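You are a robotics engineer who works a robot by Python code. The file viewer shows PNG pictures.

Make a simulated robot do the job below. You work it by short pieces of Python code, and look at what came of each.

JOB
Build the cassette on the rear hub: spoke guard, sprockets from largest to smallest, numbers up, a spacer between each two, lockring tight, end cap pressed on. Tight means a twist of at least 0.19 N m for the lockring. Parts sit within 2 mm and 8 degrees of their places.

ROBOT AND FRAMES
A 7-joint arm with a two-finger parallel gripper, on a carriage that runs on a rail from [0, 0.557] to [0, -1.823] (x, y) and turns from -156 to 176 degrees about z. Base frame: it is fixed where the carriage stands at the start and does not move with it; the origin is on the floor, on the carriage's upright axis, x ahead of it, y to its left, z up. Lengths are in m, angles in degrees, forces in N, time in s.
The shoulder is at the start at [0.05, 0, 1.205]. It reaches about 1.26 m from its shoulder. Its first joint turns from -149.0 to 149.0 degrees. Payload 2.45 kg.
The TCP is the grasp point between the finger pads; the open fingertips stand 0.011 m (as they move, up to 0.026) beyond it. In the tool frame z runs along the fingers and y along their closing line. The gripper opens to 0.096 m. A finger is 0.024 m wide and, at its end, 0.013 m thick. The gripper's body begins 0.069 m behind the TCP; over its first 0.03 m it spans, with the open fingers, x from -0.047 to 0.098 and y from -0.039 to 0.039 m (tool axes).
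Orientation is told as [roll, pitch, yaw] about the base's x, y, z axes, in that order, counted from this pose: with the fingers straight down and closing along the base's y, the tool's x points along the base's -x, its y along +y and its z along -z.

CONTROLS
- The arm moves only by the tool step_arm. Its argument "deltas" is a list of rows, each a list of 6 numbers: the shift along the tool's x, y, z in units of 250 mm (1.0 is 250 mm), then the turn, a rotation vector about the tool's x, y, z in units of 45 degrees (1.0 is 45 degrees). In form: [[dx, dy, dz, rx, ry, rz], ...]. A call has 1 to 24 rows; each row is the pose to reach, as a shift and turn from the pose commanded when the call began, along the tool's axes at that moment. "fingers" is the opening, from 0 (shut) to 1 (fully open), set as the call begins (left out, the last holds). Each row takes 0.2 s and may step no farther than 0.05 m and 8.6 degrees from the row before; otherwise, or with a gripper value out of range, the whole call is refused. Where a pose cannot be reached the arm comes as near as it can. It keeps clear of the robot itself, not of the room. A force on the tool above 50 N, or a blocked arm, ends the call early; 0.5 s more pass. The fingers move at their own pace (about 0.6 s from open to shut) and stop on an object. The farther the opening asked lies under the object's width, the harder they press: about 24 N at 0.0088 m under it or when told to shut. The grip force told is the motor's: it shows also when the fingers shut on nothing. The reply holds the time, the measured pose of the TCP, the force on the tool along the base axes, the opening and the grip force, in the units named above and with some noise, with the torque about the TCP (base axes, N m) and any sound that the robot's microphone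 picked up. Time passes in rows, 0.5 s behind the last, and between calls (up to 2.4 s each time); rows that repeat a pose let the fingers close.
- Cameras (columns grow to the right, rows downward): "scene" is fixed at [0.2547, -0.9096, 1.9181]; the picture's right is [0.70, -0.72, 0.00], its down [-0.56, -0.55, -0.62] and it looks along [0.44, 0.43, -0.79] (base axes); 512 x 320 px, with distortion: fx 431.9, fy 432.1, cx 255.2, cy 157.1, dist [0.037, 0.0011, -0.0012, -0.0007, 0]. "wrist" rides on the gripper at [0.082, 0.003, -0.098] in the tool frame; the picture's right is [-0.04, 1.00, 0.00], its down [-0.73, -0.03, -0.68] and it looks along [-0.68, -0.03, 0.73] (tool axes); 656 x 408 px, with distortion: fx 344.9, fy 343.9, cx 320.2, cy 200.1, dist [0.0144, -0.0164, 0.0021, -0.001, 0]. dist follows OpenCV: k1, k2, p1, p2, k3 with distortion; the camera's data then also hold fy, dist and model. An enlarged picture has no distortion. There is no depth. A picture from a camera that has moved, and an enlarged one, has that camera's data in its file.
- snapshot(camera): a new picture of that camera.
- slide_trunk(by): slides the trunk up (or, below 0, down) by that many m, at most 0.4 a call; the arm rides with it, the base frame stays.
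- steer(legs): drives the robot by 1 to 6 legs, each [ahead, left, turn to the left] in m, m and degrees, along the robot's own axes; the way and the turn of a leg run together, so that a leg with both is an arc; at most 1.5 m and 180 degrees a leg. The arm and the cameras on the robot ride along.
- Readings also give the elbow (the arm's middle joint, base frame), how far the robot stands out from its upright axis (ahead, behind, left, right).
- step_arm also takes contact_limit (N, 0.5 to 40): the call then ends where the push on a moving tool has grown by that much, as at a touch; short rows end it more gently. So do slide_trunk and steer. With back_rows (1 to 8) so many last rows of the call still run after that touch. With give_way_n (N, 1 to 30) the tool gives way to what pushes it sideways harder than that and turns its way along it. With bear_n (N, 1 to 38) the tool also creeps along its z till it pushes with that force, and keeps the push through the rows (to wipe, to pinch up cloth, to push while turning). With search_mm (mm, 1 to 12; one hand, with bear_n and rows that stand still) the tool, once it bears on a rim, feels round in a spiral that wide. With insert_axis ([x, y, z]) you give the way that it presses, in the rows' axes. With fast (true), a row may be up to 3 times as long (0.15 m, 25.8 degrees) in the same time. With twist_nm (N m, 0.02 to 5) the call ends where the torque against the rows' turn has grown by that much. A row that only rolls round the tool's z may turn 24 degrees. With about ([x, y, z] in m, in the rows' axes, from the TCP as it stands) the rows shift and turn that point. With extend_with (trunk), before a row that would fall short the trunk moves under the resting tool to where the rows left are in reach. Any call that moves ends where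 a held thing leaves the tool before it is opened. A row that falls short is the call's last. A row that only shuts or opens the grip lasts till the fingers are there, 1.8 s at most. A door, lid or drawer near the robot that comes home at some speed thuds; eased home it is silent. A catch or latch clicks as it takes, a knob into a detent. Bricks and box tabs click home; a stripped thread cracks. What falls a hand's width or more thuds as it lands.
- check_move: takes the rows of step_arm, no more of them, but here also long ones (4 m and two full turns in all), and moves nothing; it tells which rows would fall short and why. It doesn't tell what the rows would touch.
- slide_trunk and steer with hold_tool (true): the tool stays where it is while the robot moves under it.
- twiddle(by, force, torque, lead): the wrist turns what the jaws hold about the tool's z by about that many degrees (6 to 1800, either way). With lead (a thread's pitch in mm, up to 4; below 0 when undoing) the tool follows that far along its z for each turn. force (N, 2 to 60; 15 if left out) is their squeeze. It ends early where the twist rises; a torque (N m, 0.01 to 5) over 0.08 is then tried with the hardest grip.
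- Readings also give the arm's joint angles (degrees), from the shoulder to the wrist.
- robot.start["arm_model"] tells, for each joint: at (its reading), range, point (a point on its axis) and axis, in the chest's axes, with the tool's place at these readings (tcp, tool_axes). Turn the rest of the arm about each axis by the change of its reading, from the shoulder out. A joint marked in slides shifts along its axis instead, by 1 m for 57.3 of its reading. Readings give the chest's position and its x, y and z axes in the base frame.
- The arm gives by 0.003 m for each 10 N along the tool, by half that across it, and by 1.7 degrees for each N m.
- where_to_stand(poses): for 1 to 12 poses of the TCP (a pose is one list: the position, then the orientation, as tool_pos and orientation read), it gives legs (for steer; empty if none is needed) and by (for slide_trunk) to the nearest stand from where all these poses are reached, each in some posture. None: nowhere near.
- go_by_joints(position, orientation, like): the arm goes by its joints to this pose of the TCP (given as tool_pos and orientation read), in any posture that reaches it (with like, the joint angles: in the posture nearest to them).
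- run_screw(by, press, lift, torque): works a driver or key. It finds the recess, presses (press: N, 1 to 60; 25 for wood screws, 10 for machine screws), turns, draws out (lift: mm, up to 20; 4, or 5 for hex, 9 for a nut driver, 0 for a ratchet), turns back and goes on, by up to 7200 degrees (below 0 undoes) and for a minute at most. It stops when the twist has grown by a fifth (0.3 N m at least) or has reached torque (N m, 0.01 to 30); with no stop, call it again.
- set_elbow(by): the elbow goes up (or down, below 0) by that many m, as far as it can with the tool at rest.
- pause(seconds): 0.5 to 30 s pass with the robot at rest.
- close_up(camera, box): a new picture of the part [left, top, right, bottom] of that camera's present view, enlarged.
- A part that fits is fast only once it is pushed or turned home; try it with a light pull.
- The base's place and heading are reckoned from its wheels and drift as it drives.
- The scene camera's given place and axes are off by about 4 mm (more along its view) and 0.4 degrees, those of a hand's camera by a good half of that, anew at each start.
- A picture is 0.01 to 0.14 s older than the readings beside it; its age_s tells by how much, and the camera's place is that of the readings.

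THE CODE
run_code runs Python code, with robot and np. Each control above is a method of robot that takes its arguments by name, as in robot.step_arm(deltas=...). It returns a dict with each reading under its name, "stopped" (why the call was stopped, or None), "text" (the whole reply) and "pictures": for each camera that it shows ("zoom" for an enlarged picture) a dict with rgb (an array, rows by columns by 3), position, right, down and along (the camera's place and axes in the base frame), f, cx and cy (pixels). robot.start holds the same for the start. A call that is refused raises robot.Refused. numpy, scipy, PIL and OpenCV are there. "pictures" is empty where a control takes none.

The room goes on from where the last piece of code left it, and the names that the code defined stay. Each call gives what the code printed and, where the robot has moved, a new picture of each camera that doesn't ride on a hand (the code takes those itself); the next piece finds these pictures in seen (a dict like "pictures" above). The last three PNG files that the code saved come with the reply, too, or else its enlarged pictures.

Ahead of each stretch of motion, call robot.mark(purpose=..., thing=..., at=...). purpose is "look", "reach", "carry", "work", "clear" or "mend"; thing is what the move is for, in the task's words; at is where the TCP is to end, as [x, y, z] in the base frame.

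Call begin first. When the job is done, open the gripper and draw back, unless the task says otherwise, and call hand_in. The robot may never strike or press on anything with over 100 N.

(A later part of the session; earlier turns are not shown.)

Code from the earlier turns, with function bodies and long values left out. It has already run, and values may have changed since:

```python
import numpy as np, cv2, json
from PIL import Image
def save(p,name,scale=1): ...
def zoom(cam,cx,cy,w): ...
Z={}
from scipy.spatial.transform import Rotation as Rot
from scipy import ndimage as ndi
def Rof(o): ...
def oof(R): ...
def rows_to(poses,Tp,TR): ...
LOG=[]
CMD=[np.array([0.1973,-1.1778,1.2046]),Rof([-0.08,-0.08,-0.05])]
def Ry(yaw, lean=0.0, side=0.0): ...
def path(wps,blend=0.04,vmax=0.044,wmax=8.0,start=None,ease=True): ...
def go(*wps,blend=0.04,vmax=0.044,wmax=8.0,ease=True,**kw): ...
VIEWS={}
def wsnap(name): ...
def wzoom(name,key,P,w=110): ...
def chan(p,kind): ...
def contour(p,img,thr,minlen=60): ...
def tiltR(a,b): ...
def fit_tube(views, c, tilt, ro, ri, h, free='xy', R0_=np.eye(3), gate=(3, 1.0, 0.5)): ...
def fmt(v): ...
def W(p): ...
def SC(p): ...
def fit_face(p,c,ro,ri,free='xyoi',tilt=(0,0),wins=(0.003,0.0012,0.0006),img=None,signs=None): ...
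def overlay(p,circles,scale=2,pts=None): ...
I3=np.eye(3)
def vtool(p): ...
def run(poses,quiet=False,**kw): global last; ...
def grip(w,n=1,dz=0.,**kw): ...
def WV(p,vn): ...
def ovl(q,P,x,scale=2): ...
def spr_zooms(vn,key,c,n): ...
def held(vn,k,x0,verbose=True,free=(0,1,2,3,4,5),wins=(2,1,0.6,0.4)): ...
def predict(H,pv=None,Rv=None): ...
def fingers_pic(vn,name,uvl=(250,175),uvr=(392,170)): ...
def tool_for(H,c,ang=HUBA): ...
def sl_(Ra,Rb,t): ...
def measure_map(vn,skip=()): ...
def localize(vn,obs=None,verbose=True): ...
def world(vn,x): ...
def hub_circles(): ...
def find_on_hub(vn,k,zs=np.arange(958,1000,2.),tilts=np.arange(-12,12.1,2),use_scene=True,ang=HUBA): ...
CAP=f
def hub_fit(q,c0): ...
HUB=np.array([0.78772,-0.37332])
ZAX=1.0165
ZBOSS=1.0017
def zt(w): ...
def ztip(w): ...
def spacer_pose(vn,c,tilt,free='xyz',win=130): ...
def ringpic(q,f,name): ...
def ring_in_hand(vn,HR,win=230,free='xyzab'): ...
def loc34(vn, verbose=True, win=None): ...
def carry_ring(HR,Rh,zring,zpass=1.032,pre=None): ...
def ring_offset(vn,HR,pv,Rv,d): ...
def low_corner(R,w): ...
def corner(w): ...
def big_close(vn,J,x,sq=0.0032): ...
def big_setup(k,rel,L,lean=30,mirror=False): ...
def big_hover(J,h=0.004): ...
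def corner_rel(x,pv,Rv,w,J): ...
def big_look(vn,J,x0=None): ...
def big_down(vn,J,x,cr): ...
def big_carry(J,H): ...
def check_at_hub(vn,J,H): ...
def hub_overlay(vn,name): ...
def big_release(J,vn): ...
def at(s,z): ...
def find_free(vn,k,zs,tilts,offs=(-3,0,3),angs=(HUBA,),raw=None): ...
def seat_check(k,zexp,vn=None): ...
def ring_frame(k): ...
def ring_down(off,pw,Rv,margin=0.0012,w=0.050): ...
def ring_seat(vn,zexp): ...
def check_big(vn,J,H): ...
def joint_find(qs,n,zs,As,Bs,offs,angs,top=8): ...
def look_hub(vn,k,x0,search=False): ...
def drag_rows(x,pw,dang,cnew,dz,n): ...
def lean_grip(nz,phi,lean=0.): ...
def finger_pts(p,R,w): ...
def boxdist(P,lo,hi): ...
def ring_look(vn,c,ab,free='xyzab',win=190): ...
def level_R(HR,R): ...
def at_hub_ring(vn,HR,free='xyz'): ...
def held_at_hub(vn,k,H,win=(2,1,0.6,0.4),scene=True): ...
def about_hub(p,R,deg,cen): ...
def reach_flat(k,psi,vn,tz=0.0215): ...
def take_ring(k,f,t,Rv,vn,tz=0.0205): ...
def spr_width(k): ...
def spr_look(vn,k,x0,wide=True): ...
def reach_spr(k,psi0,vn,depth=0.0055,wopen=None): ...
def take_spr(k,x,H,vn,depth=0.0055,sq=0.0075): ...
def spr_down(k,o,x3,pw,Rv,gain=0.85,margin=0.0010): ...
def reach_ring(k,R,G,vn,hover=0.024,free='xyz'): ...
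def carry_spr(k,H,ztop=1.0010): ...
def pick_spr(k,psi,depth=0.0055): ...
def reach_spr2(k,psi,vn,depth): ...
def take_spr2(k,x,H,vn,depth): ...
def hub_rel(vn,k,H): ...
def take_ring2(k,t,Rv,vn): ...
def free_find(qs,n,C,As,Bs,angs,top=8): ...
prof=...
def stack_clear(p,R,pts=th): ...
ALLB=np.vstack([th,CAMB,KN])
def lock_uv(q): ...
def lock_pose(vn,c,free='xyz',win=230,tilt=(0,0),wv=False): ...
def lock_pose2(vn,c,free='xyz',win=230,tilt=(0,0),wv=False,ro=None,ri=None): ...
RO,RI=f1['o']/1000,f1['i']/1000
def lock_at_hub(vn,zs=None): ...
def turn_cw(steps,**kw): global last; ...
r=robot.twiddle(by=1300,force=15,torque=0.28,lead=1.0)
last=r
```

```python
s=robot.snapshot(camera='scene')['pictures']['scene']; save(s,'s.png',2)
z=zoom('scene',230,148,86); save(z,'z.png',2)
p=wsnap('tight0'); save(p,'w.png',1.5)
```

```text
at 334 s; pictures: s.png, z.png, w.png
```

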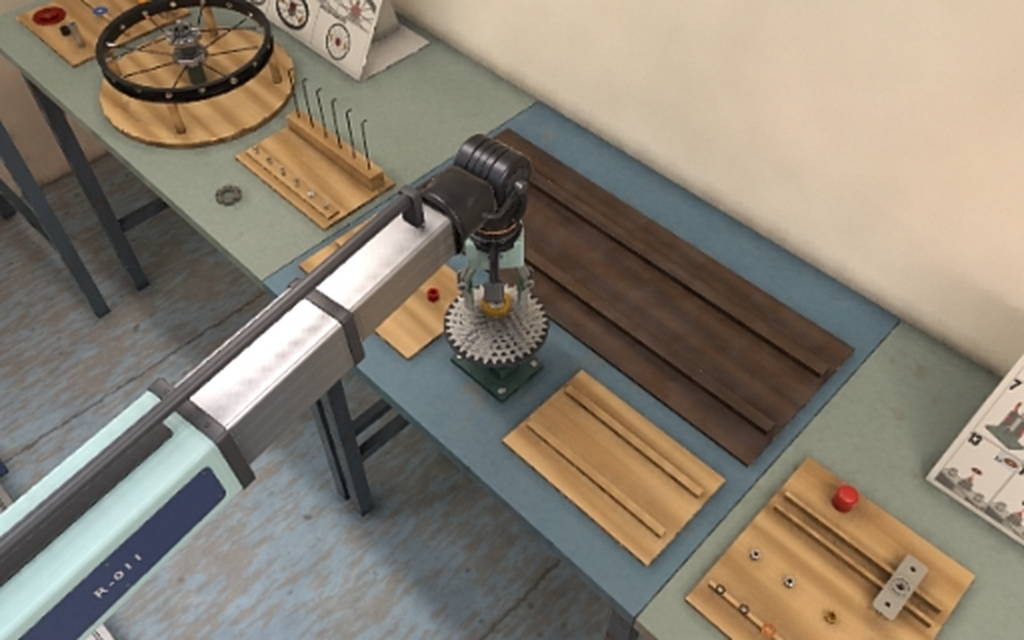

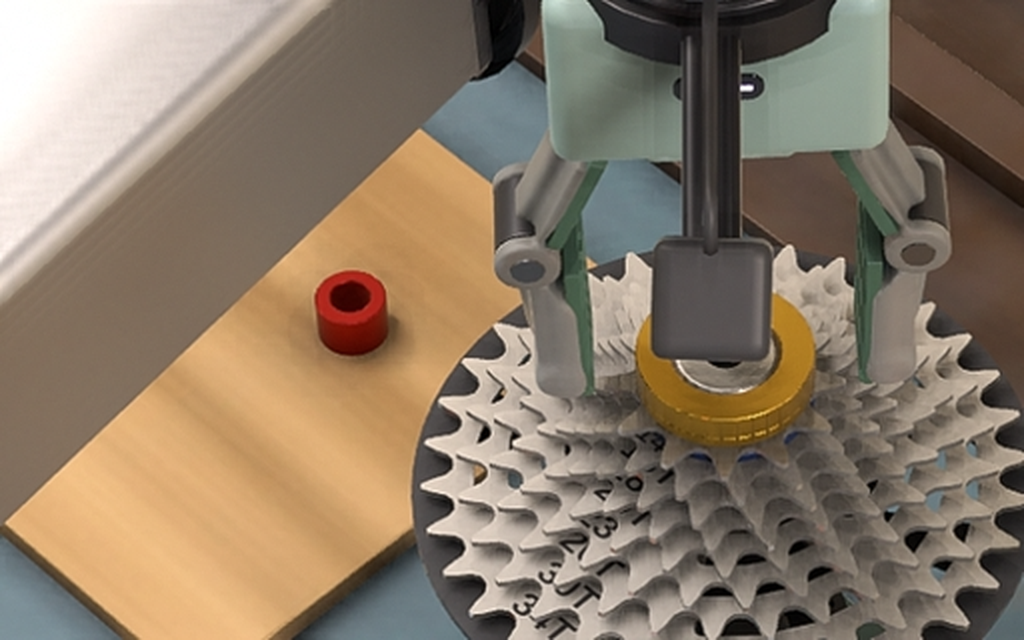

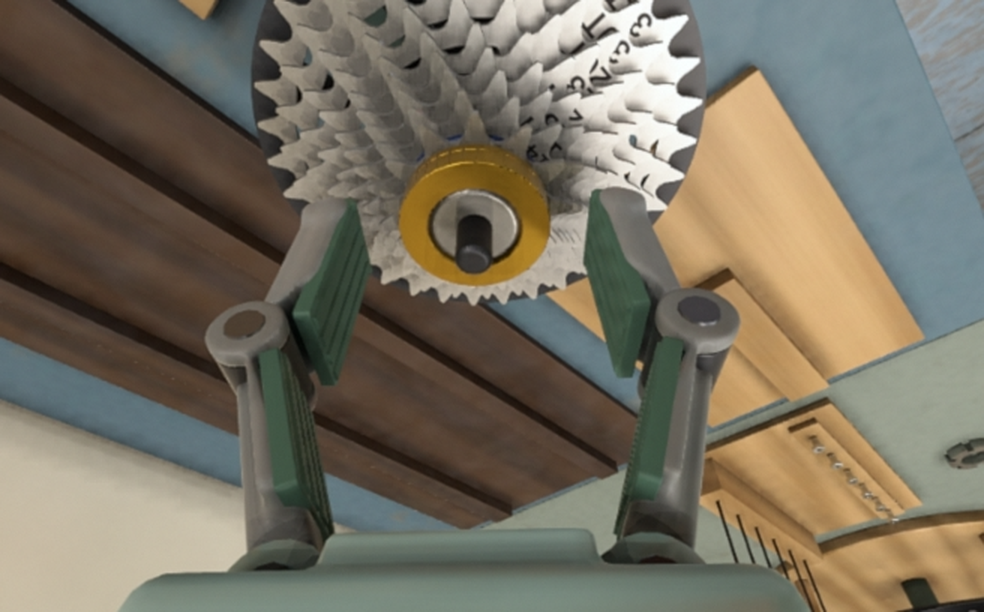

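```python
cc=CAP['c'].copy()
for psi in (0,10,20,30,40,47):
    print(psi, round(1000*stack_clear(np.r_[cc[:2],0.892],Ry(psi),ALLB),1))
psi=20
wps=[(np.r_[HUB,1.075],Ry(45)),(np.r_[cc[:2]+[0,-0.02],1.06],Ry(psi+3)),(np.r_[cc[:2],0.922],Ry(psi))]
P=path(wps,blend=[0.02,0.07])
for p_,R_ in P:
    fp=finger_pts(p_,R_,0.061); r_=np.linalg.norm(fp[:,:2]-HUB,axis=1)
    fc=min(np.hypot(np.maximum(r_-rr,0),np.maximum(np.maximum(a-fp[:,2],fp[:,2]-b),0)).min() for a,b,rr in prof)
    print(p_.round(4),np.round(oof(R_),1),round(1000*stack_clear(p_,R_,ALLB),1),round(1000*fc,1))
print(prof)
print(robot.check_move(deltas=rows_to(P,*CMD))['text'])
```

```text
0 27.2
10 25.5
20 26.7
30 17.5
40 4.1
47 0.0
[ 0.7879 -0.3731  1.0432] [-0.4 -0.5 46.4] 36.0 13.0
[ 0.7895 -0.359   1.073 ] [ 0.   0.  43.6] 66.0 34.2
[ 0.7943 -0.3218  1.0695] [ 0.   0.  36.9] 62.5 31.1
[ 0.7995 -0.2811  1.0633] [ 0.   0.  30.3] 61.1 43.3
[ 0.8035 -0.2471  1.0438] [ 0.  0. 23.] 63.2 49.4
[ 0.8055 -0.2268  1.0082] [ 0.   0.  21.9] 51.2 42.8
[ 0.8057 -0.2197  0.9672] [ 0.  0. 21.] 30.5 36.0
[ 0.8057 -0.2152  0.9364] [ 0.   0.  20.3] 24.8 46.2
[ 0.8057 -0.2131  0.922 ] [ 0.  0. 20.] 26.7 56.2
[(0.945, 0.9535, 0.075), (0.955, 0.9575, 0.0724), (0.9595, 0.962, 0.0643), (0.964, 0.9705, 0.0562), (0.97, 0.992, 0.045), (0.99, 1.017, 0.018)]
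every row is in reach
at 334 s; pictures: scene
```

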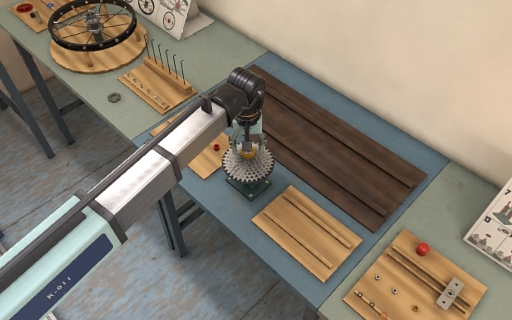

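```python
robot.mark(purpose='reach',thing='end cap',at=[float(cc[0]),float(cc[1]),0.892])
wps=[(np.r_[HUB,1.075],Ry(45)),(np.r_[cc[:2]+[0,-0.02],1.06],Ry(psi+3)),(np.r_[cc[:2],0.918],Ry(psi))]
r=go(*wps,blend=[0.02,0.07],vmax=0.04)
p=wsnap('cap0'); save(p,'w.png',1.5)
z=wzoom('cap0','cap',cc-[0,0,0.005],110); save(z,'z.png',1.5)
pv,Rv=vtool(p); print(pv,CMD[0])
```

```text
stopped: None | clock: 336.8 | tool_pos: [0.8055, -0.2141, 0.9197] | orientation: [-0.2, -0.1, 20.2] | wrist_force: [0.1, 0.2, -0.7] | moment: [-0.02, 0.0, -0.02] | opening: 0.0602 | grip_force: 0.0
   meas-cmd mm [-0.2 -1.   1.7] deg [-0.15 -0.16  0.2 ]
[ 0.8045 -0.2143  0.921 ] [ 0.8057 -0.2131  0.918 ]
at 337 s; pictures: scene, w.png, z.png
```

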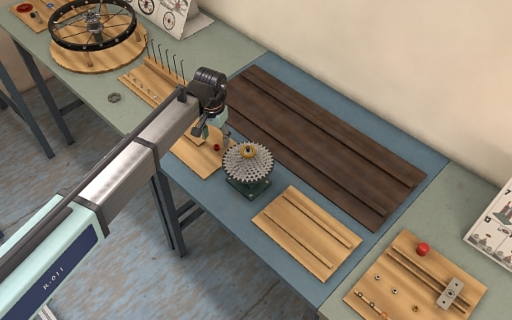

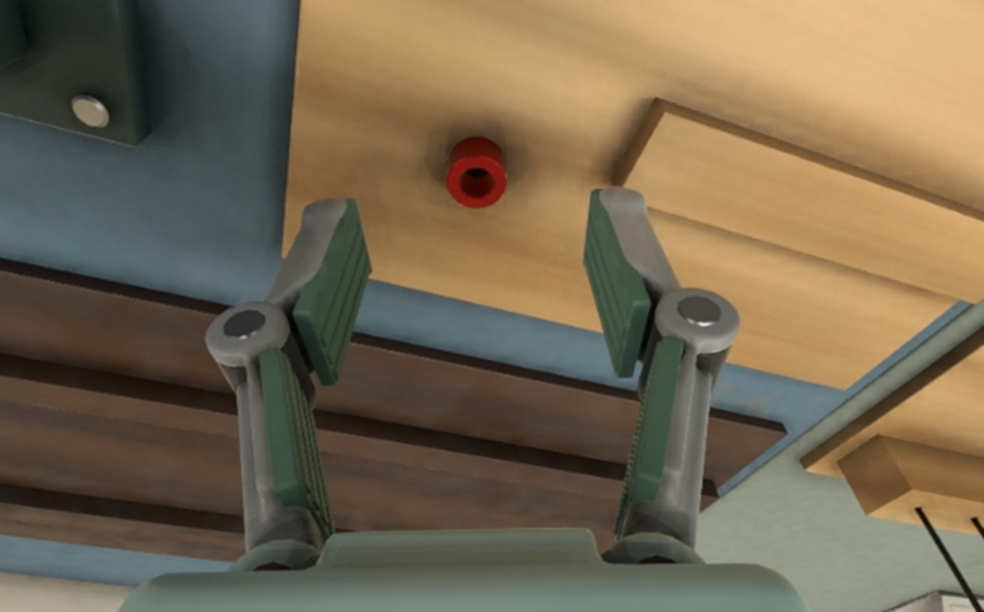

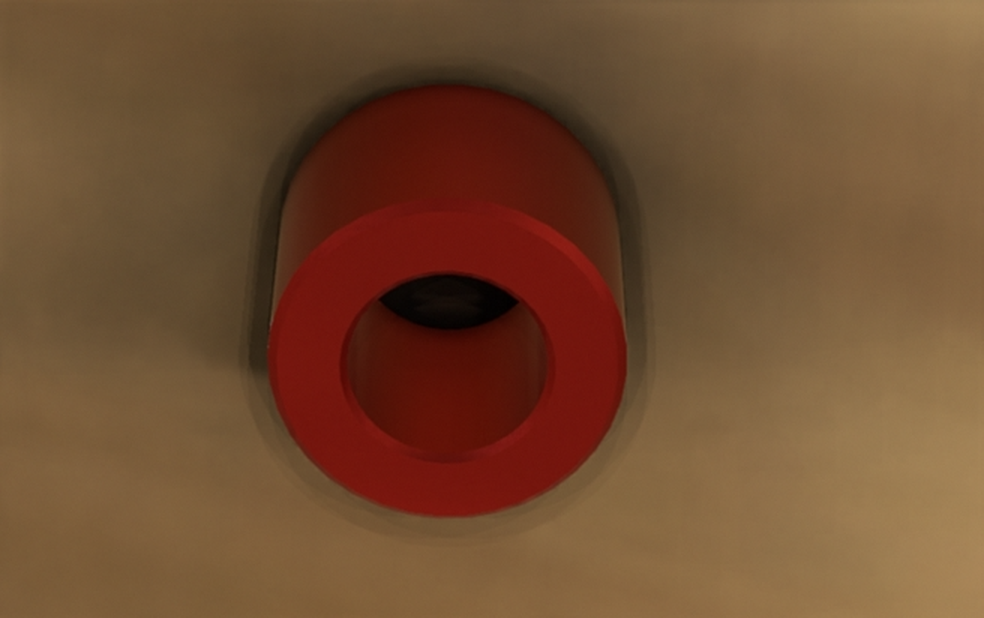

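```python
def cap_edges(q,thr=None):
    img=chan(q,'red'); 
    a=q['rgb'].astype(float)
    # R-G difference relative to brightness, dark hole counts as not red
    v=ndi.gaussian_filter(100*(a[...,0]-a[...,1])/(a[...,0]+a[...,1]+25),0.8)
    return v
q=W(VIEWS['cap0']['zooms']['cap']); v=cap_edges(q)
print([round(v[int(y/1.5),int(x/1.5)],1) for x,y in [(450,150),(450,240),(450,300),(450,400),(150,300),(450,70),(260,350),(290,250),(450,530)]])
uv=contour(q,v,28)
f=fit_tube([(q,uv)],cc,(0,0),0.0093,0.0053,0.013,free='xyoih'); print(fmt(f))
f2=fit_tube([(q,uv)],f['c'],(0,0),f['o']/1000,f['i']/1000,f['h']/1000,free='xyzoih'); print(fmt(f2))
def cap_pic(q,f,name,uv=None):
    R=tiltR(f['a'],f['b']); c=f['c']; b=c-R[:,2]*f['h']/1000
    Image.fromarray(overlay(q,[(c,R,f['o']/1000),(c,R,f['i']/1000),(b,R,f['o']/1000),(b,R,f['i']/1000)],2,uv)).save(name)
cap_pic(q,f,'a.png',uv[::3])
pv,Rv=vtool(VIEWS['cap0']); print('tool',(Rv.T@(f['c']-pv)*1000).round(2),(f['c']-pv)*1000)
```

```text
[np.float64(51.0), np.float64(58.2), np.float64(14.7), np.float64(56.3), np.float64(10.8), np.float64(11.2), np.float64(11.4), np.float64(25.2), np.float64(12.7)]
x=804.53 y=-214.10 z=873.18 a=0.00 b=0.00 o=9.40 i=5.11 h=13.01 e=0.03 n=642
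x=725.27 y=-237.63 z=1017.46 a=0.00 b=0.00 o=0.00 i=0.00 h=-0.00 e=0.00 n=723
tool [-0.1   0.32 47.78] [  0.0533   0.2344 -47.7779]
at 337 s; pictures: a.png
```

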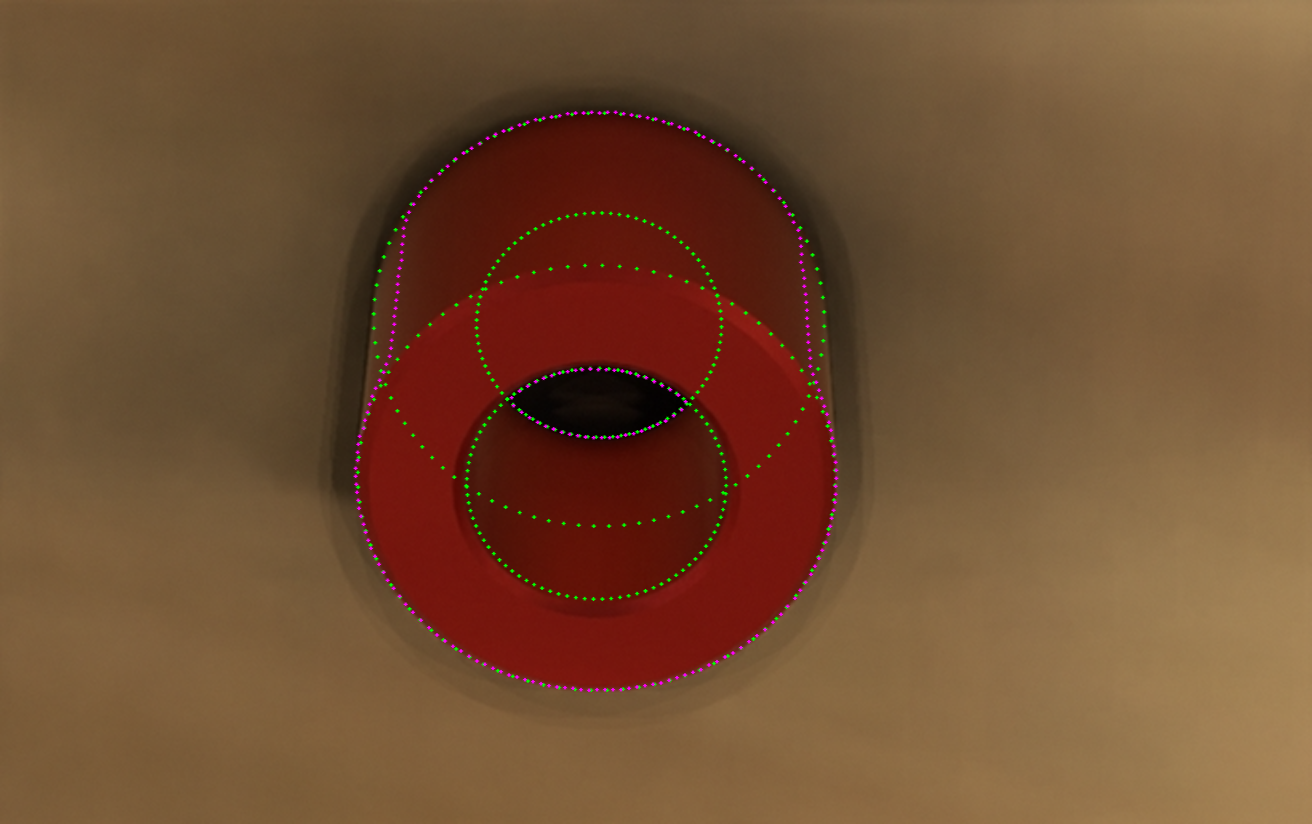

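```python
CF=dict(f)
r=go((np.array([0.8054,-0.2134,0.8915]),Ry(20)),vmax=0.014,fingers=0.030/0.096)
def cap_fit(vn,c,free='xyz',tilt=(0,0),w=130,wv=False,thr=28):
    raw=wzoom(vn,'cap',np.array(c)-[0,0,0.005],w); q=WV(raw,vn) if wv else W(raw)
    uv=contour(q,cap_edges(q),thr)
    f=fit_tube([(q,uv)],np.array(c),tilt,CF['o']/1000,CF['i']/1000,CF['h']/1000,free='xy')
    f=fit_tube([(q,uv)],f['c'],tilt,CF['o']/1000,CF['i']/1000,CF['h']/1000,free=free,gate=(1,0.5,0.3))
    pv,Rv=vtool(VIEWS[vn]); t=Rv.T@(f['c']-pv); print(vn,fmt(f),'tool',(t*1000).round(2)); cap_pic(q,f,'a.png',uv[::3]); return f,t,pv,Rv
p=wsnap('cap1'); save(p,'w.png',1.5)
f,t,pv,Rv=cap_fit('cap1',CF['c']); print(pv-CMD[0])
```

```text
stopped: None | clock: 338.1 | tool_pos: [0.8041, -0.2127, 0.8921] | orientation: [-0.2, -0.1, 20.2] | wrist_force: [-0.4, 1.0, -0.3] | moment: [-0.01, -0.03, -0.02] | opening: 0.0297 | grip_force: 0.1
   meas-cmd mm [-1.3  0.7  0.6] deg [-0.15 -0.16  0.2 ]
cap1 x=805.47 y=-212.72 z=872.59 a=0.00 b=0.00 o=9.40 i=5.11 h=13.01 e=0.02 n=528 tool [ 0.19 -0.69 19.6 ]
[0.     0.0014 0.0007]
at 338 s; pictures: scene, w.png, a.png
```

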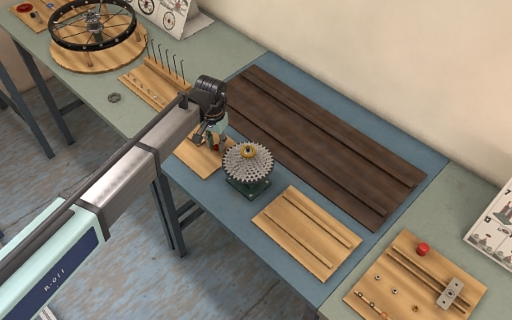

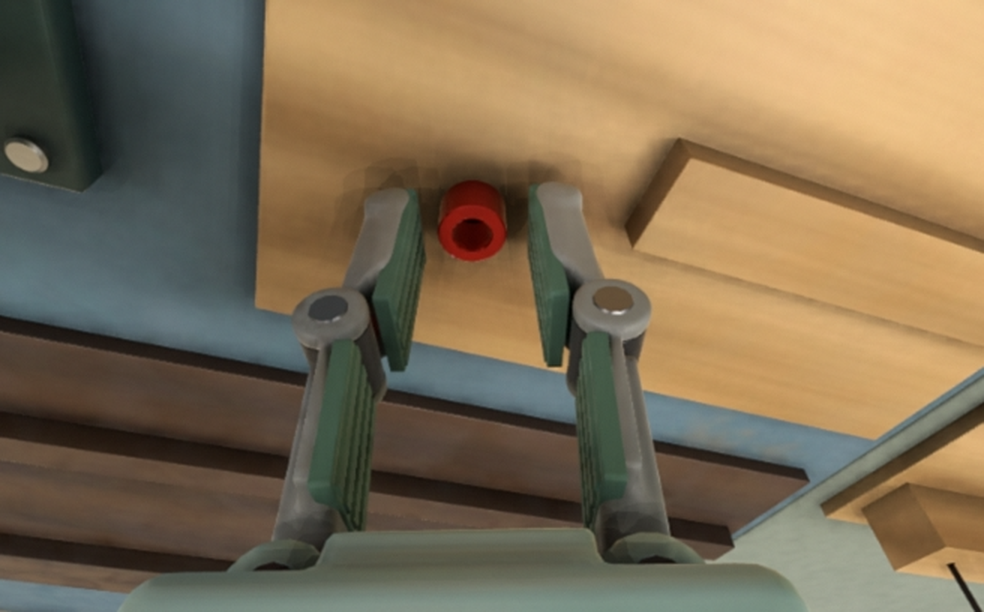

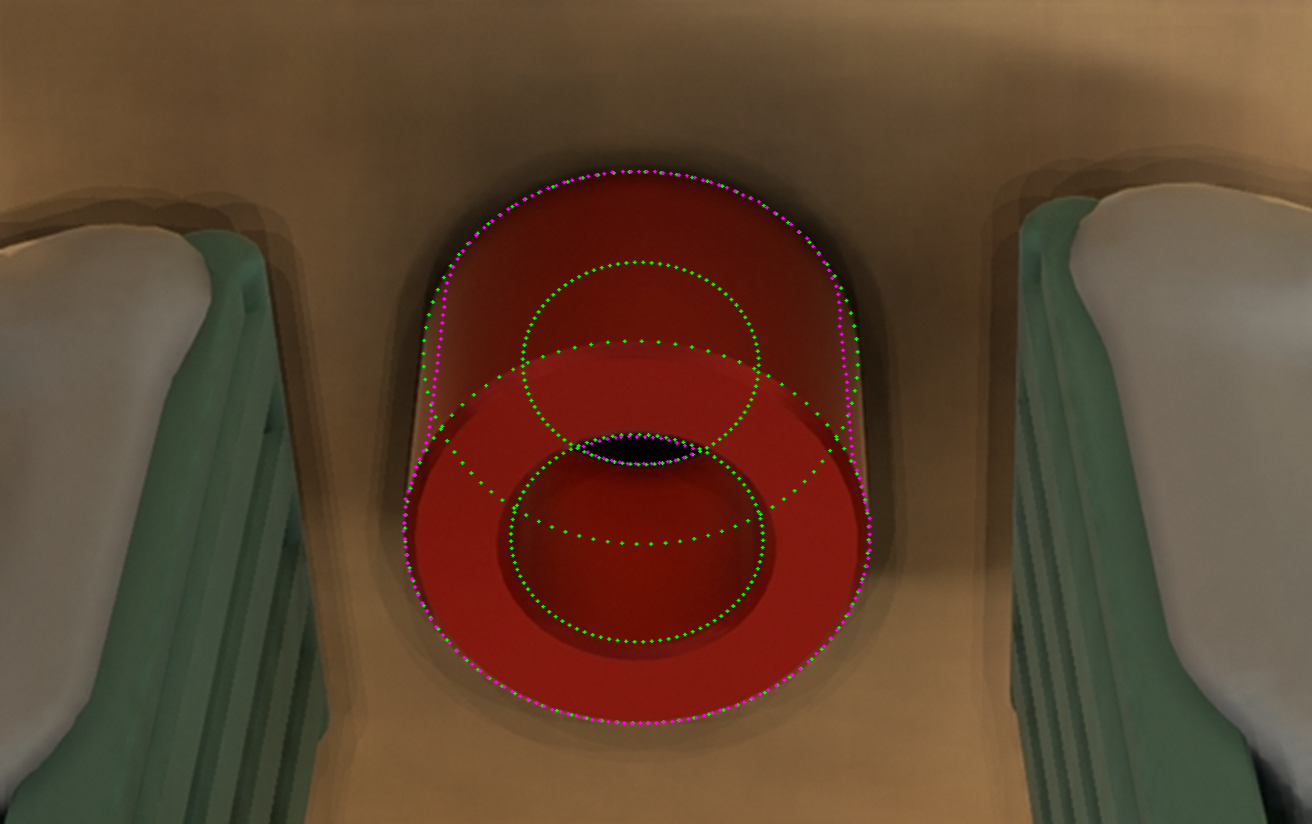

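```python
r=grip(0.008,n=2)
p=wsnap('cap2'); save(p,'w.png',1.5)
f,t,pv,Rv=cap_fit('cap2',f['c']); f_,t_,_,_=cap_fit('cap2',f['c'],free='xyzab')
```

```text
stopped: None | clock: 338.8 | tool_pos: [0.8041, -0.2127, 0.8921] | orientation: [-0.2, -0.1, 20.2] | wrist_force: [0.5, 0.5, -0.1] | moment: [-0.01, 0.03, -0.01] | opening: 0.0189 | grip_force: 24.0
   meas-cmd mm [-1.3  0.7  0.6] deg [-0.15 -0.16  0.2 ]
   TEXT ['mean force: [0.03, -0.22, -0.09]']
cap2 x=805.30 y=-212.04 z=872.82 a=0.00 b=0.00 o=9.40 i=5.11 h=13.01 e=0.03 n=507 tool [ 0.09  0.1  19.27]
cap2 x=805.41 y=-212.12 z=872.76 a=0.73 b=0.49 o=9.40 i=5.11 h=13.01 e=0.03 n=499 tool [ 0.01 -0.02 19.34]
at 339 s; pictures: scene, w.png, a.png
```

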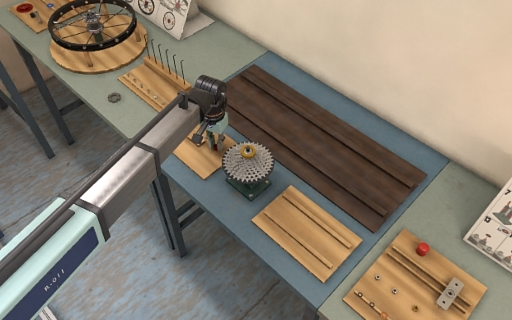

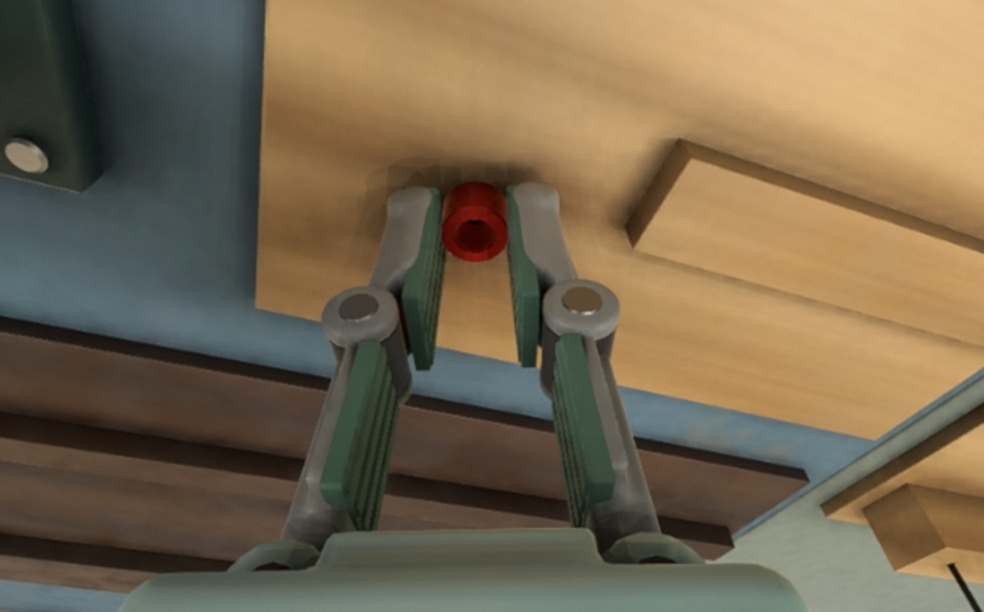

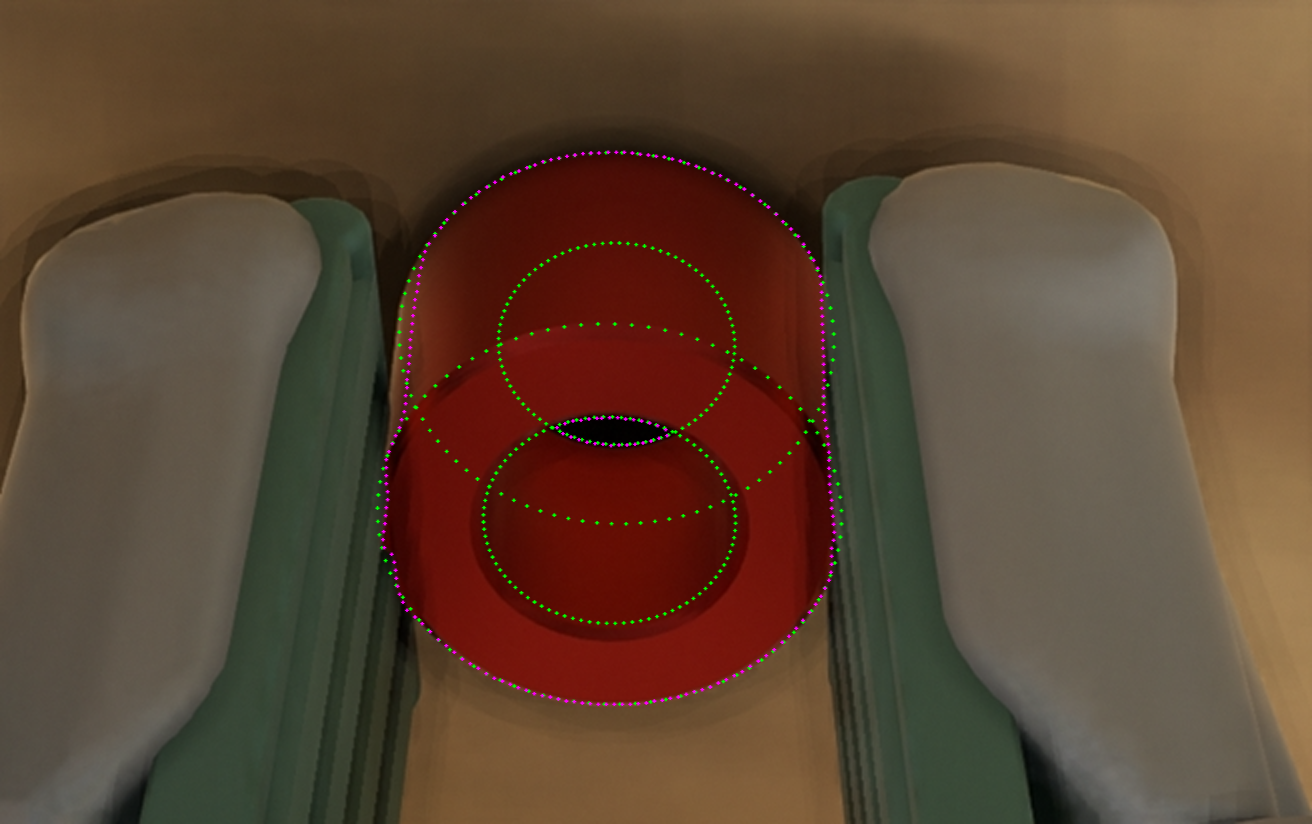

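```python
HC=t.copy()
robot.mark(purpose='carry',thing='end cap',at=[float(HUB[0]),float(HUB[1]),1.036])
aim=HUB+[0.0006,0.0005]
wps=[(np.array([0.8054,-0.2150,1.075]),Ry(20)),(np.r_[aim,1.082],Ry(20)),(np.r_[aim,1.058],Ry(20))]
P=path(wps,blend=[0.08,0.02],vmax=0.036)
for p_,R_ in P:
    fp=np.vstack([finger_pts(p_,R_,0.019),p_+np.array([[0.0095*np.cos(a),0.0095*np.sin(a),0.035] for a in np.arange(0,6.28,0.3)])@R_.T]); r_=np.linalg.norm(fp[:,:2]-HUB,axis=1)
    fc=min(np.hypot(np.maximum(r_-rr,0),np.maximum(np.maximum(a-fp[:,2],fp[:,2]-b),0)).min() for a,b,rr in prof)
    print(p_.round(4),round(1000*stack_clear(p_,R_,ALLB),1),round(1000*fc,1))
r=run(P)
p=wsnap('cap3'); save(p,'w.png',1.5); pv,Rv=vtool(p); d,i=loc34('cap3'); pw=pv+d[:3]/1000
f,t,_,_=cap_fit('cap3',pv+Rv@HC)
print('true-cmd',((pw-CMD[0])*1000).round(2),'cap',(f['c']*1000+d[:3]).round(2),'off',((f['c'][:2]-HUB)*1000+d[:2]).round(2),'tilt',Rv[:,2])
z=zoom('scene',249,148,40); save(z,'z.png',1.5)
```

```text
[ 0.8054 -0.2136  0.9088] 26.2 81.8
[ 0.8054 -0.2139  0.9434] 25.9 63.4
[ 0.8054 -0.2142  0.978 ] 41.6 59.7
[ 0.8053 -0.2155  1.0125] 62.3 66.5
[ 0.8041 -0.2264  1.0451] 76.6 78.5
[ 0.8015 -0.2513  1.0684] 76.4 71.8
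[ 0.7979 -0.2842  1.0777] 72.0 57.2
[ 0.7942 -0.3185  1.0796] 72.6 37.3
[ 0.7905 -0.3529  1.0811] 74.1 29.1
[ 0.7883 -0.3728  1.0701] 63.1 18.1
[ 0.7883 -0.3728  1.058 ] 51.0 6.0
stopped: None | clock: 341.6 | tool_pos: [0.7883, -0.3727, 1.0603] | orientation: [-0.2, -0.1, 20.2] | wrist_force: [-0.4, -0.1, 0.4] | moment: [-0.01, -0.01, 0.0] | opening: 0.0189 | grip_force: 23.5
   meas-cmd mm [-0.   0.1  2.3] deg [-0.15 -0.16  0.2 ]
cap3 loc34 [1.54 1.12 0.38] yaw 0.14 {'e': 0.051, 'n': 216, 'of': 476, 'grow': 0.223}
cap3 x=786.39 y=-373.23 z=1039.98 a=0.00 b=0.00 o=9.40 i=5.11 h=13.01 e=0.06 n=453 tool [-0.27  0.06 19.79]
true-cmd [-0.65  0.58  2.15] cap [ 787.93 -372.11 1040.36] off [0.21 1.21] tilt [ 0.0012 -0.0009 -1.    ]
at 342 s; pictures: scene, w.png, a.png, z.png
```

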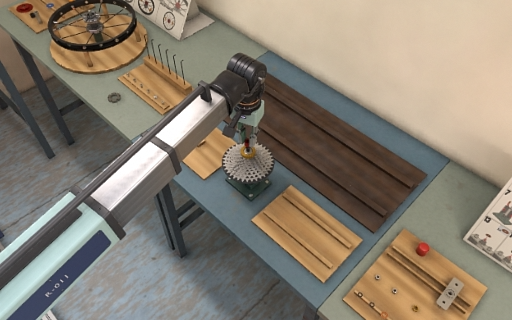

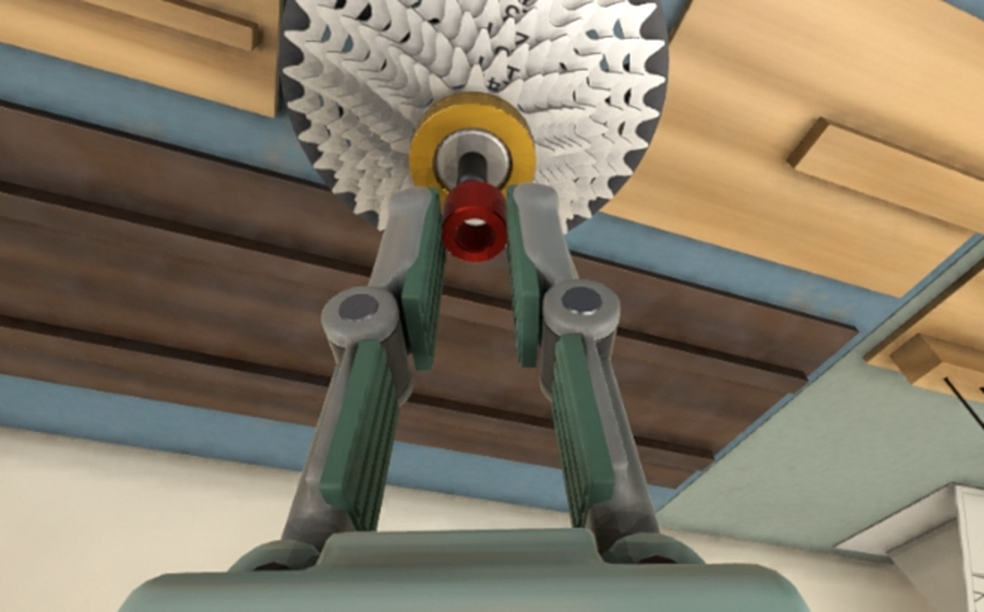

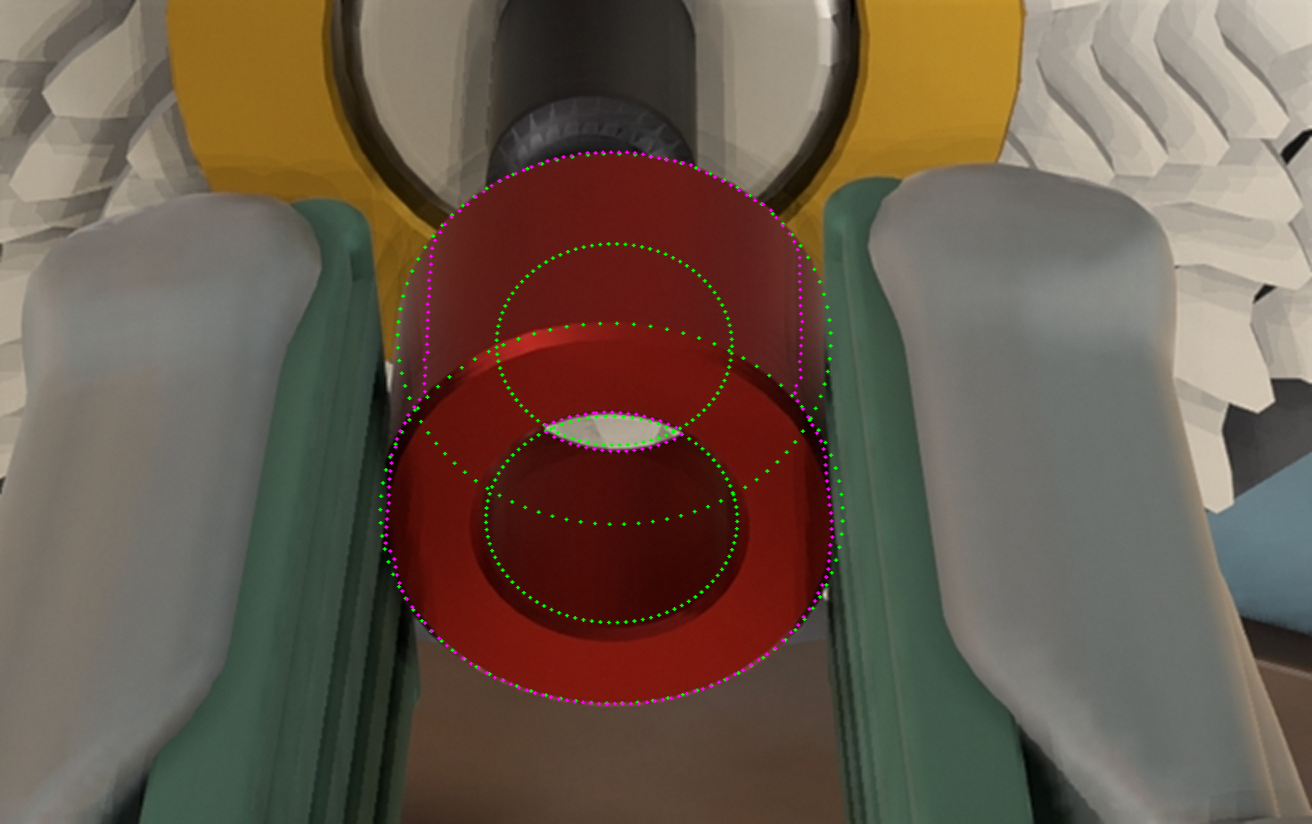

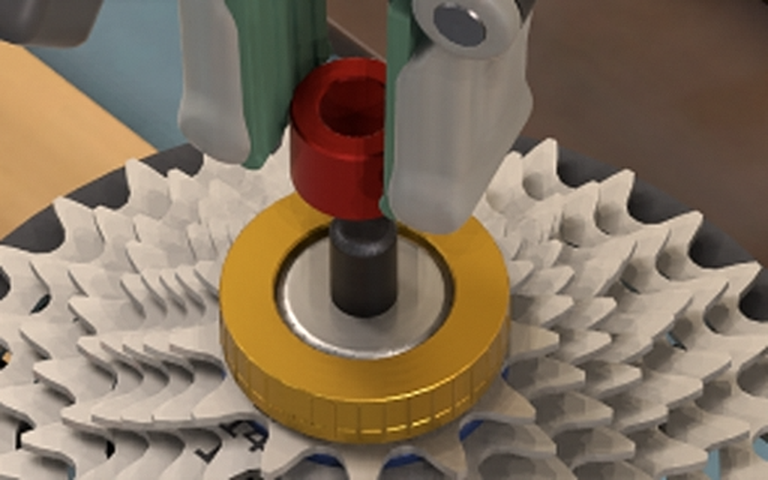

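```python
def both(vn):
    zs=zoom('scene',249,146,42); qs=SC(zs)
    zw=wzoom(vn,'both',np.r_[HUB,1.02],130); qw=WV(zw,vn)
    return qs,qw
qs,qw=both('cap3')
def lockface(q,c=None):
    a=q['rgb'].astype(float); img=ndi.gaussian_filter(a[...,1]-a[...,2],0.8)
    c=np.r_[HUB,1.0024] if c is None else c
    f=fit_face(q,c,RO,RI,free='xy',wins=(0.0015,0.001,0.0006),img=img,signs=(-1,1)); return f
ls=lockface(qs); lw=lockface(qw); print('lock scene',fmt(ls)); print('lock wrist',fmt(lw))
cs=np.r_[HUB+[0.0002,0.0012],1.0404]
uvs=contour(qs,cap_edges(qs),34); uvw=contour(qw,cap_edges(qw),30)
fs=fit_tube([(qs,uvs)],cs,(0,0),0.0094,0.0001,0.013,free='xy'); print('cap scene',fmt(fs))
fb=fit_tube([(qs,uvs),(qw,uvw)],cs,(0,0),0.0094,0.00511,0.013,free='xyzoh'); print('both',fmt(fb))
def pic2(q,f,l,uv,name,sc=2):
    c=f['c']; b=c-[0,0,f['h']/1000]
    Image.fromarray(overlay(q,[(c,I3,f['o']/1000),(b,I3,f['o']/1000),(l['c'],I3,RO),(l['c'],I3,RI),(np.r_[l['c'][:2],ZAX-0.002],I3,0.0049),(np.r_[l['c'][:2],ZBOSS],I3,0.0049)],sc,uv[::3])).save(name)
pic2(qs,fs,ls,uvs,'a.png',2.5); pic2(qw,fb,lw,uvw,'b.png')
```

```text
lock scene x=787.79 y=-373.35 z=1002.40 a=0.00 b=0.00 o=20.63 i=13.19 h=0.00 e=0.08 n=225
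lock wrist x=787.88 y=-373.30 z=1002.40 a=0.00 b=0.00 o=20.63 i=13.19 h=0.00 e=0.07 n=85
cap scene x=788.31 y=-372.16 z=1040.40 a=0.00 b=0.00 o=9.40 i=0.10 h=13.00 e=0.05 n=112
both x=787.35 y=-372.36 z=1041.79 a=0.00 b=0.00 o=8.95 i=5.11 h=14.11 e=0.09 n=509
at 342 s; pictures: a.png, b.png
```

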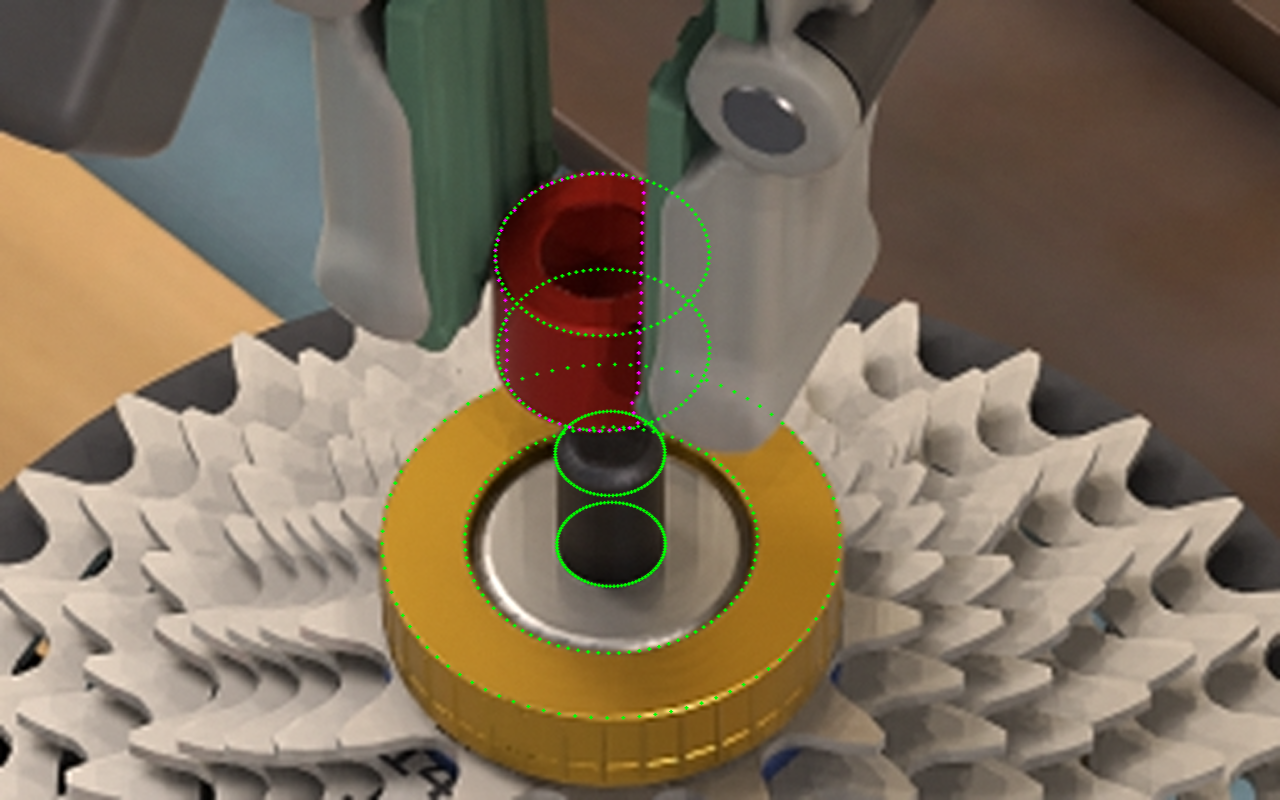

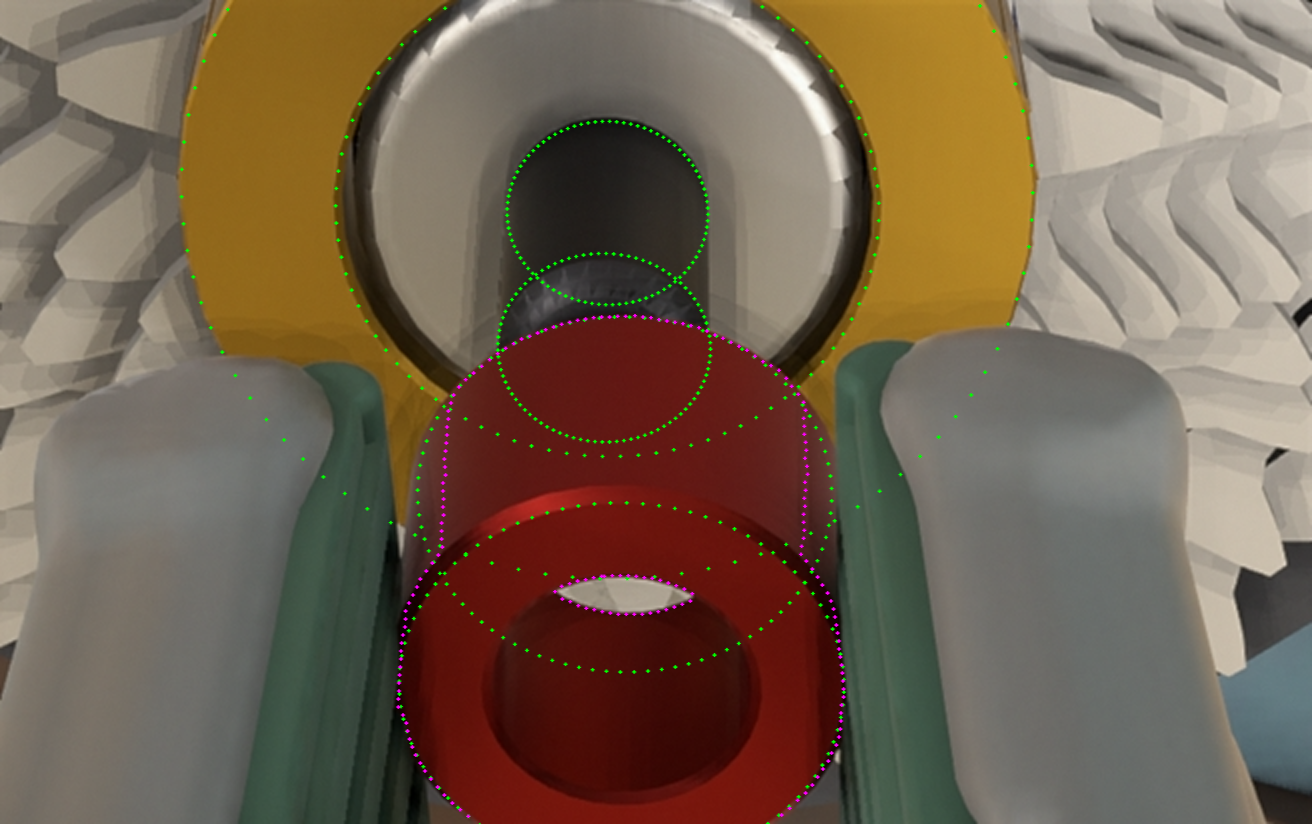

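```python
r=go((np.r_[CMD[0][:2]+[-0.0002,-0.0010],1.0505],Ry(20)),vmax=0.006,contact_limit=4)
def cap_at_hub(vn):
    p=wsnap(vn); pv,Rv=vtool(p); d,i=loc34(vn); pw=pv+d[:3]/1000
    f,t,_,_=cap_fit(vn,pv+Rv@HC)
    qs,qw=both(vn); ls=lockface(qs); lw=lockface(qw)
    c=f['c']+d[:3]/1000
    uvs=contour(qs,cap_edges(qs),34); fs=fit_tube([(qs,uvs)],c,(0,0),0.0094,0.0001,0.013,free='xy')
    print('true-cmd',((pw-CMD[0])*1000).round(2),'cap',(c*1000).round(2),'off wrist',((c-lw['c'])[:2]*1000).round(2),'off scene',((fs['c']-ls['c'])[:2]*1000).round(2),'lock',(lw['c']*1000).round(2),(ls['c']*1000).round(2))
    pic2(qs,fs,ls,uvs,'b.png',2.5); return c,pw,qs,qw
c,pw,qs,qw=cap_at_hub('cap4')
```

```text
stopped: None | clock: 342.6 | tool_pos: [0.7865, -0.3726, 1.0518] | orientation: [-0.2, -0.1, 20.2] | wrist_force: [0.6, -0.2, 0.4] | moment: [0.0, -0.02, -0.03] | opening: 0.0189 | grip_force: 24.3
   meas-cmd mm [-1.6  1.2  1.3] deg [-0.15 -0.16  0.2 ]
cap4 loc34 [ 0.53 -0.19  1.13] yaw 0.07 {'e': 0.039, 'n': 243, 'of': 476, 'grow': 0.214}
cap4 x=786.76 y=-372.56 z=1031.06 a=0.00 b=0.00 o=9.40 i=5.11 h=13.01 e=0.06 n=490 tool [-0.32  0.04 19.88]
true-cmd [-1.15  0.99  1.57] cap [ 787.29 -372.75 1032.19] off wrist [-0.56  0.51] off scene [0.04 0.33] lock [ 787.85 -373.26 1002.4 ] [ 787.81 -373.35 1002.4 ]
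at 343 s; pictures: scene, a.png, b.png
```

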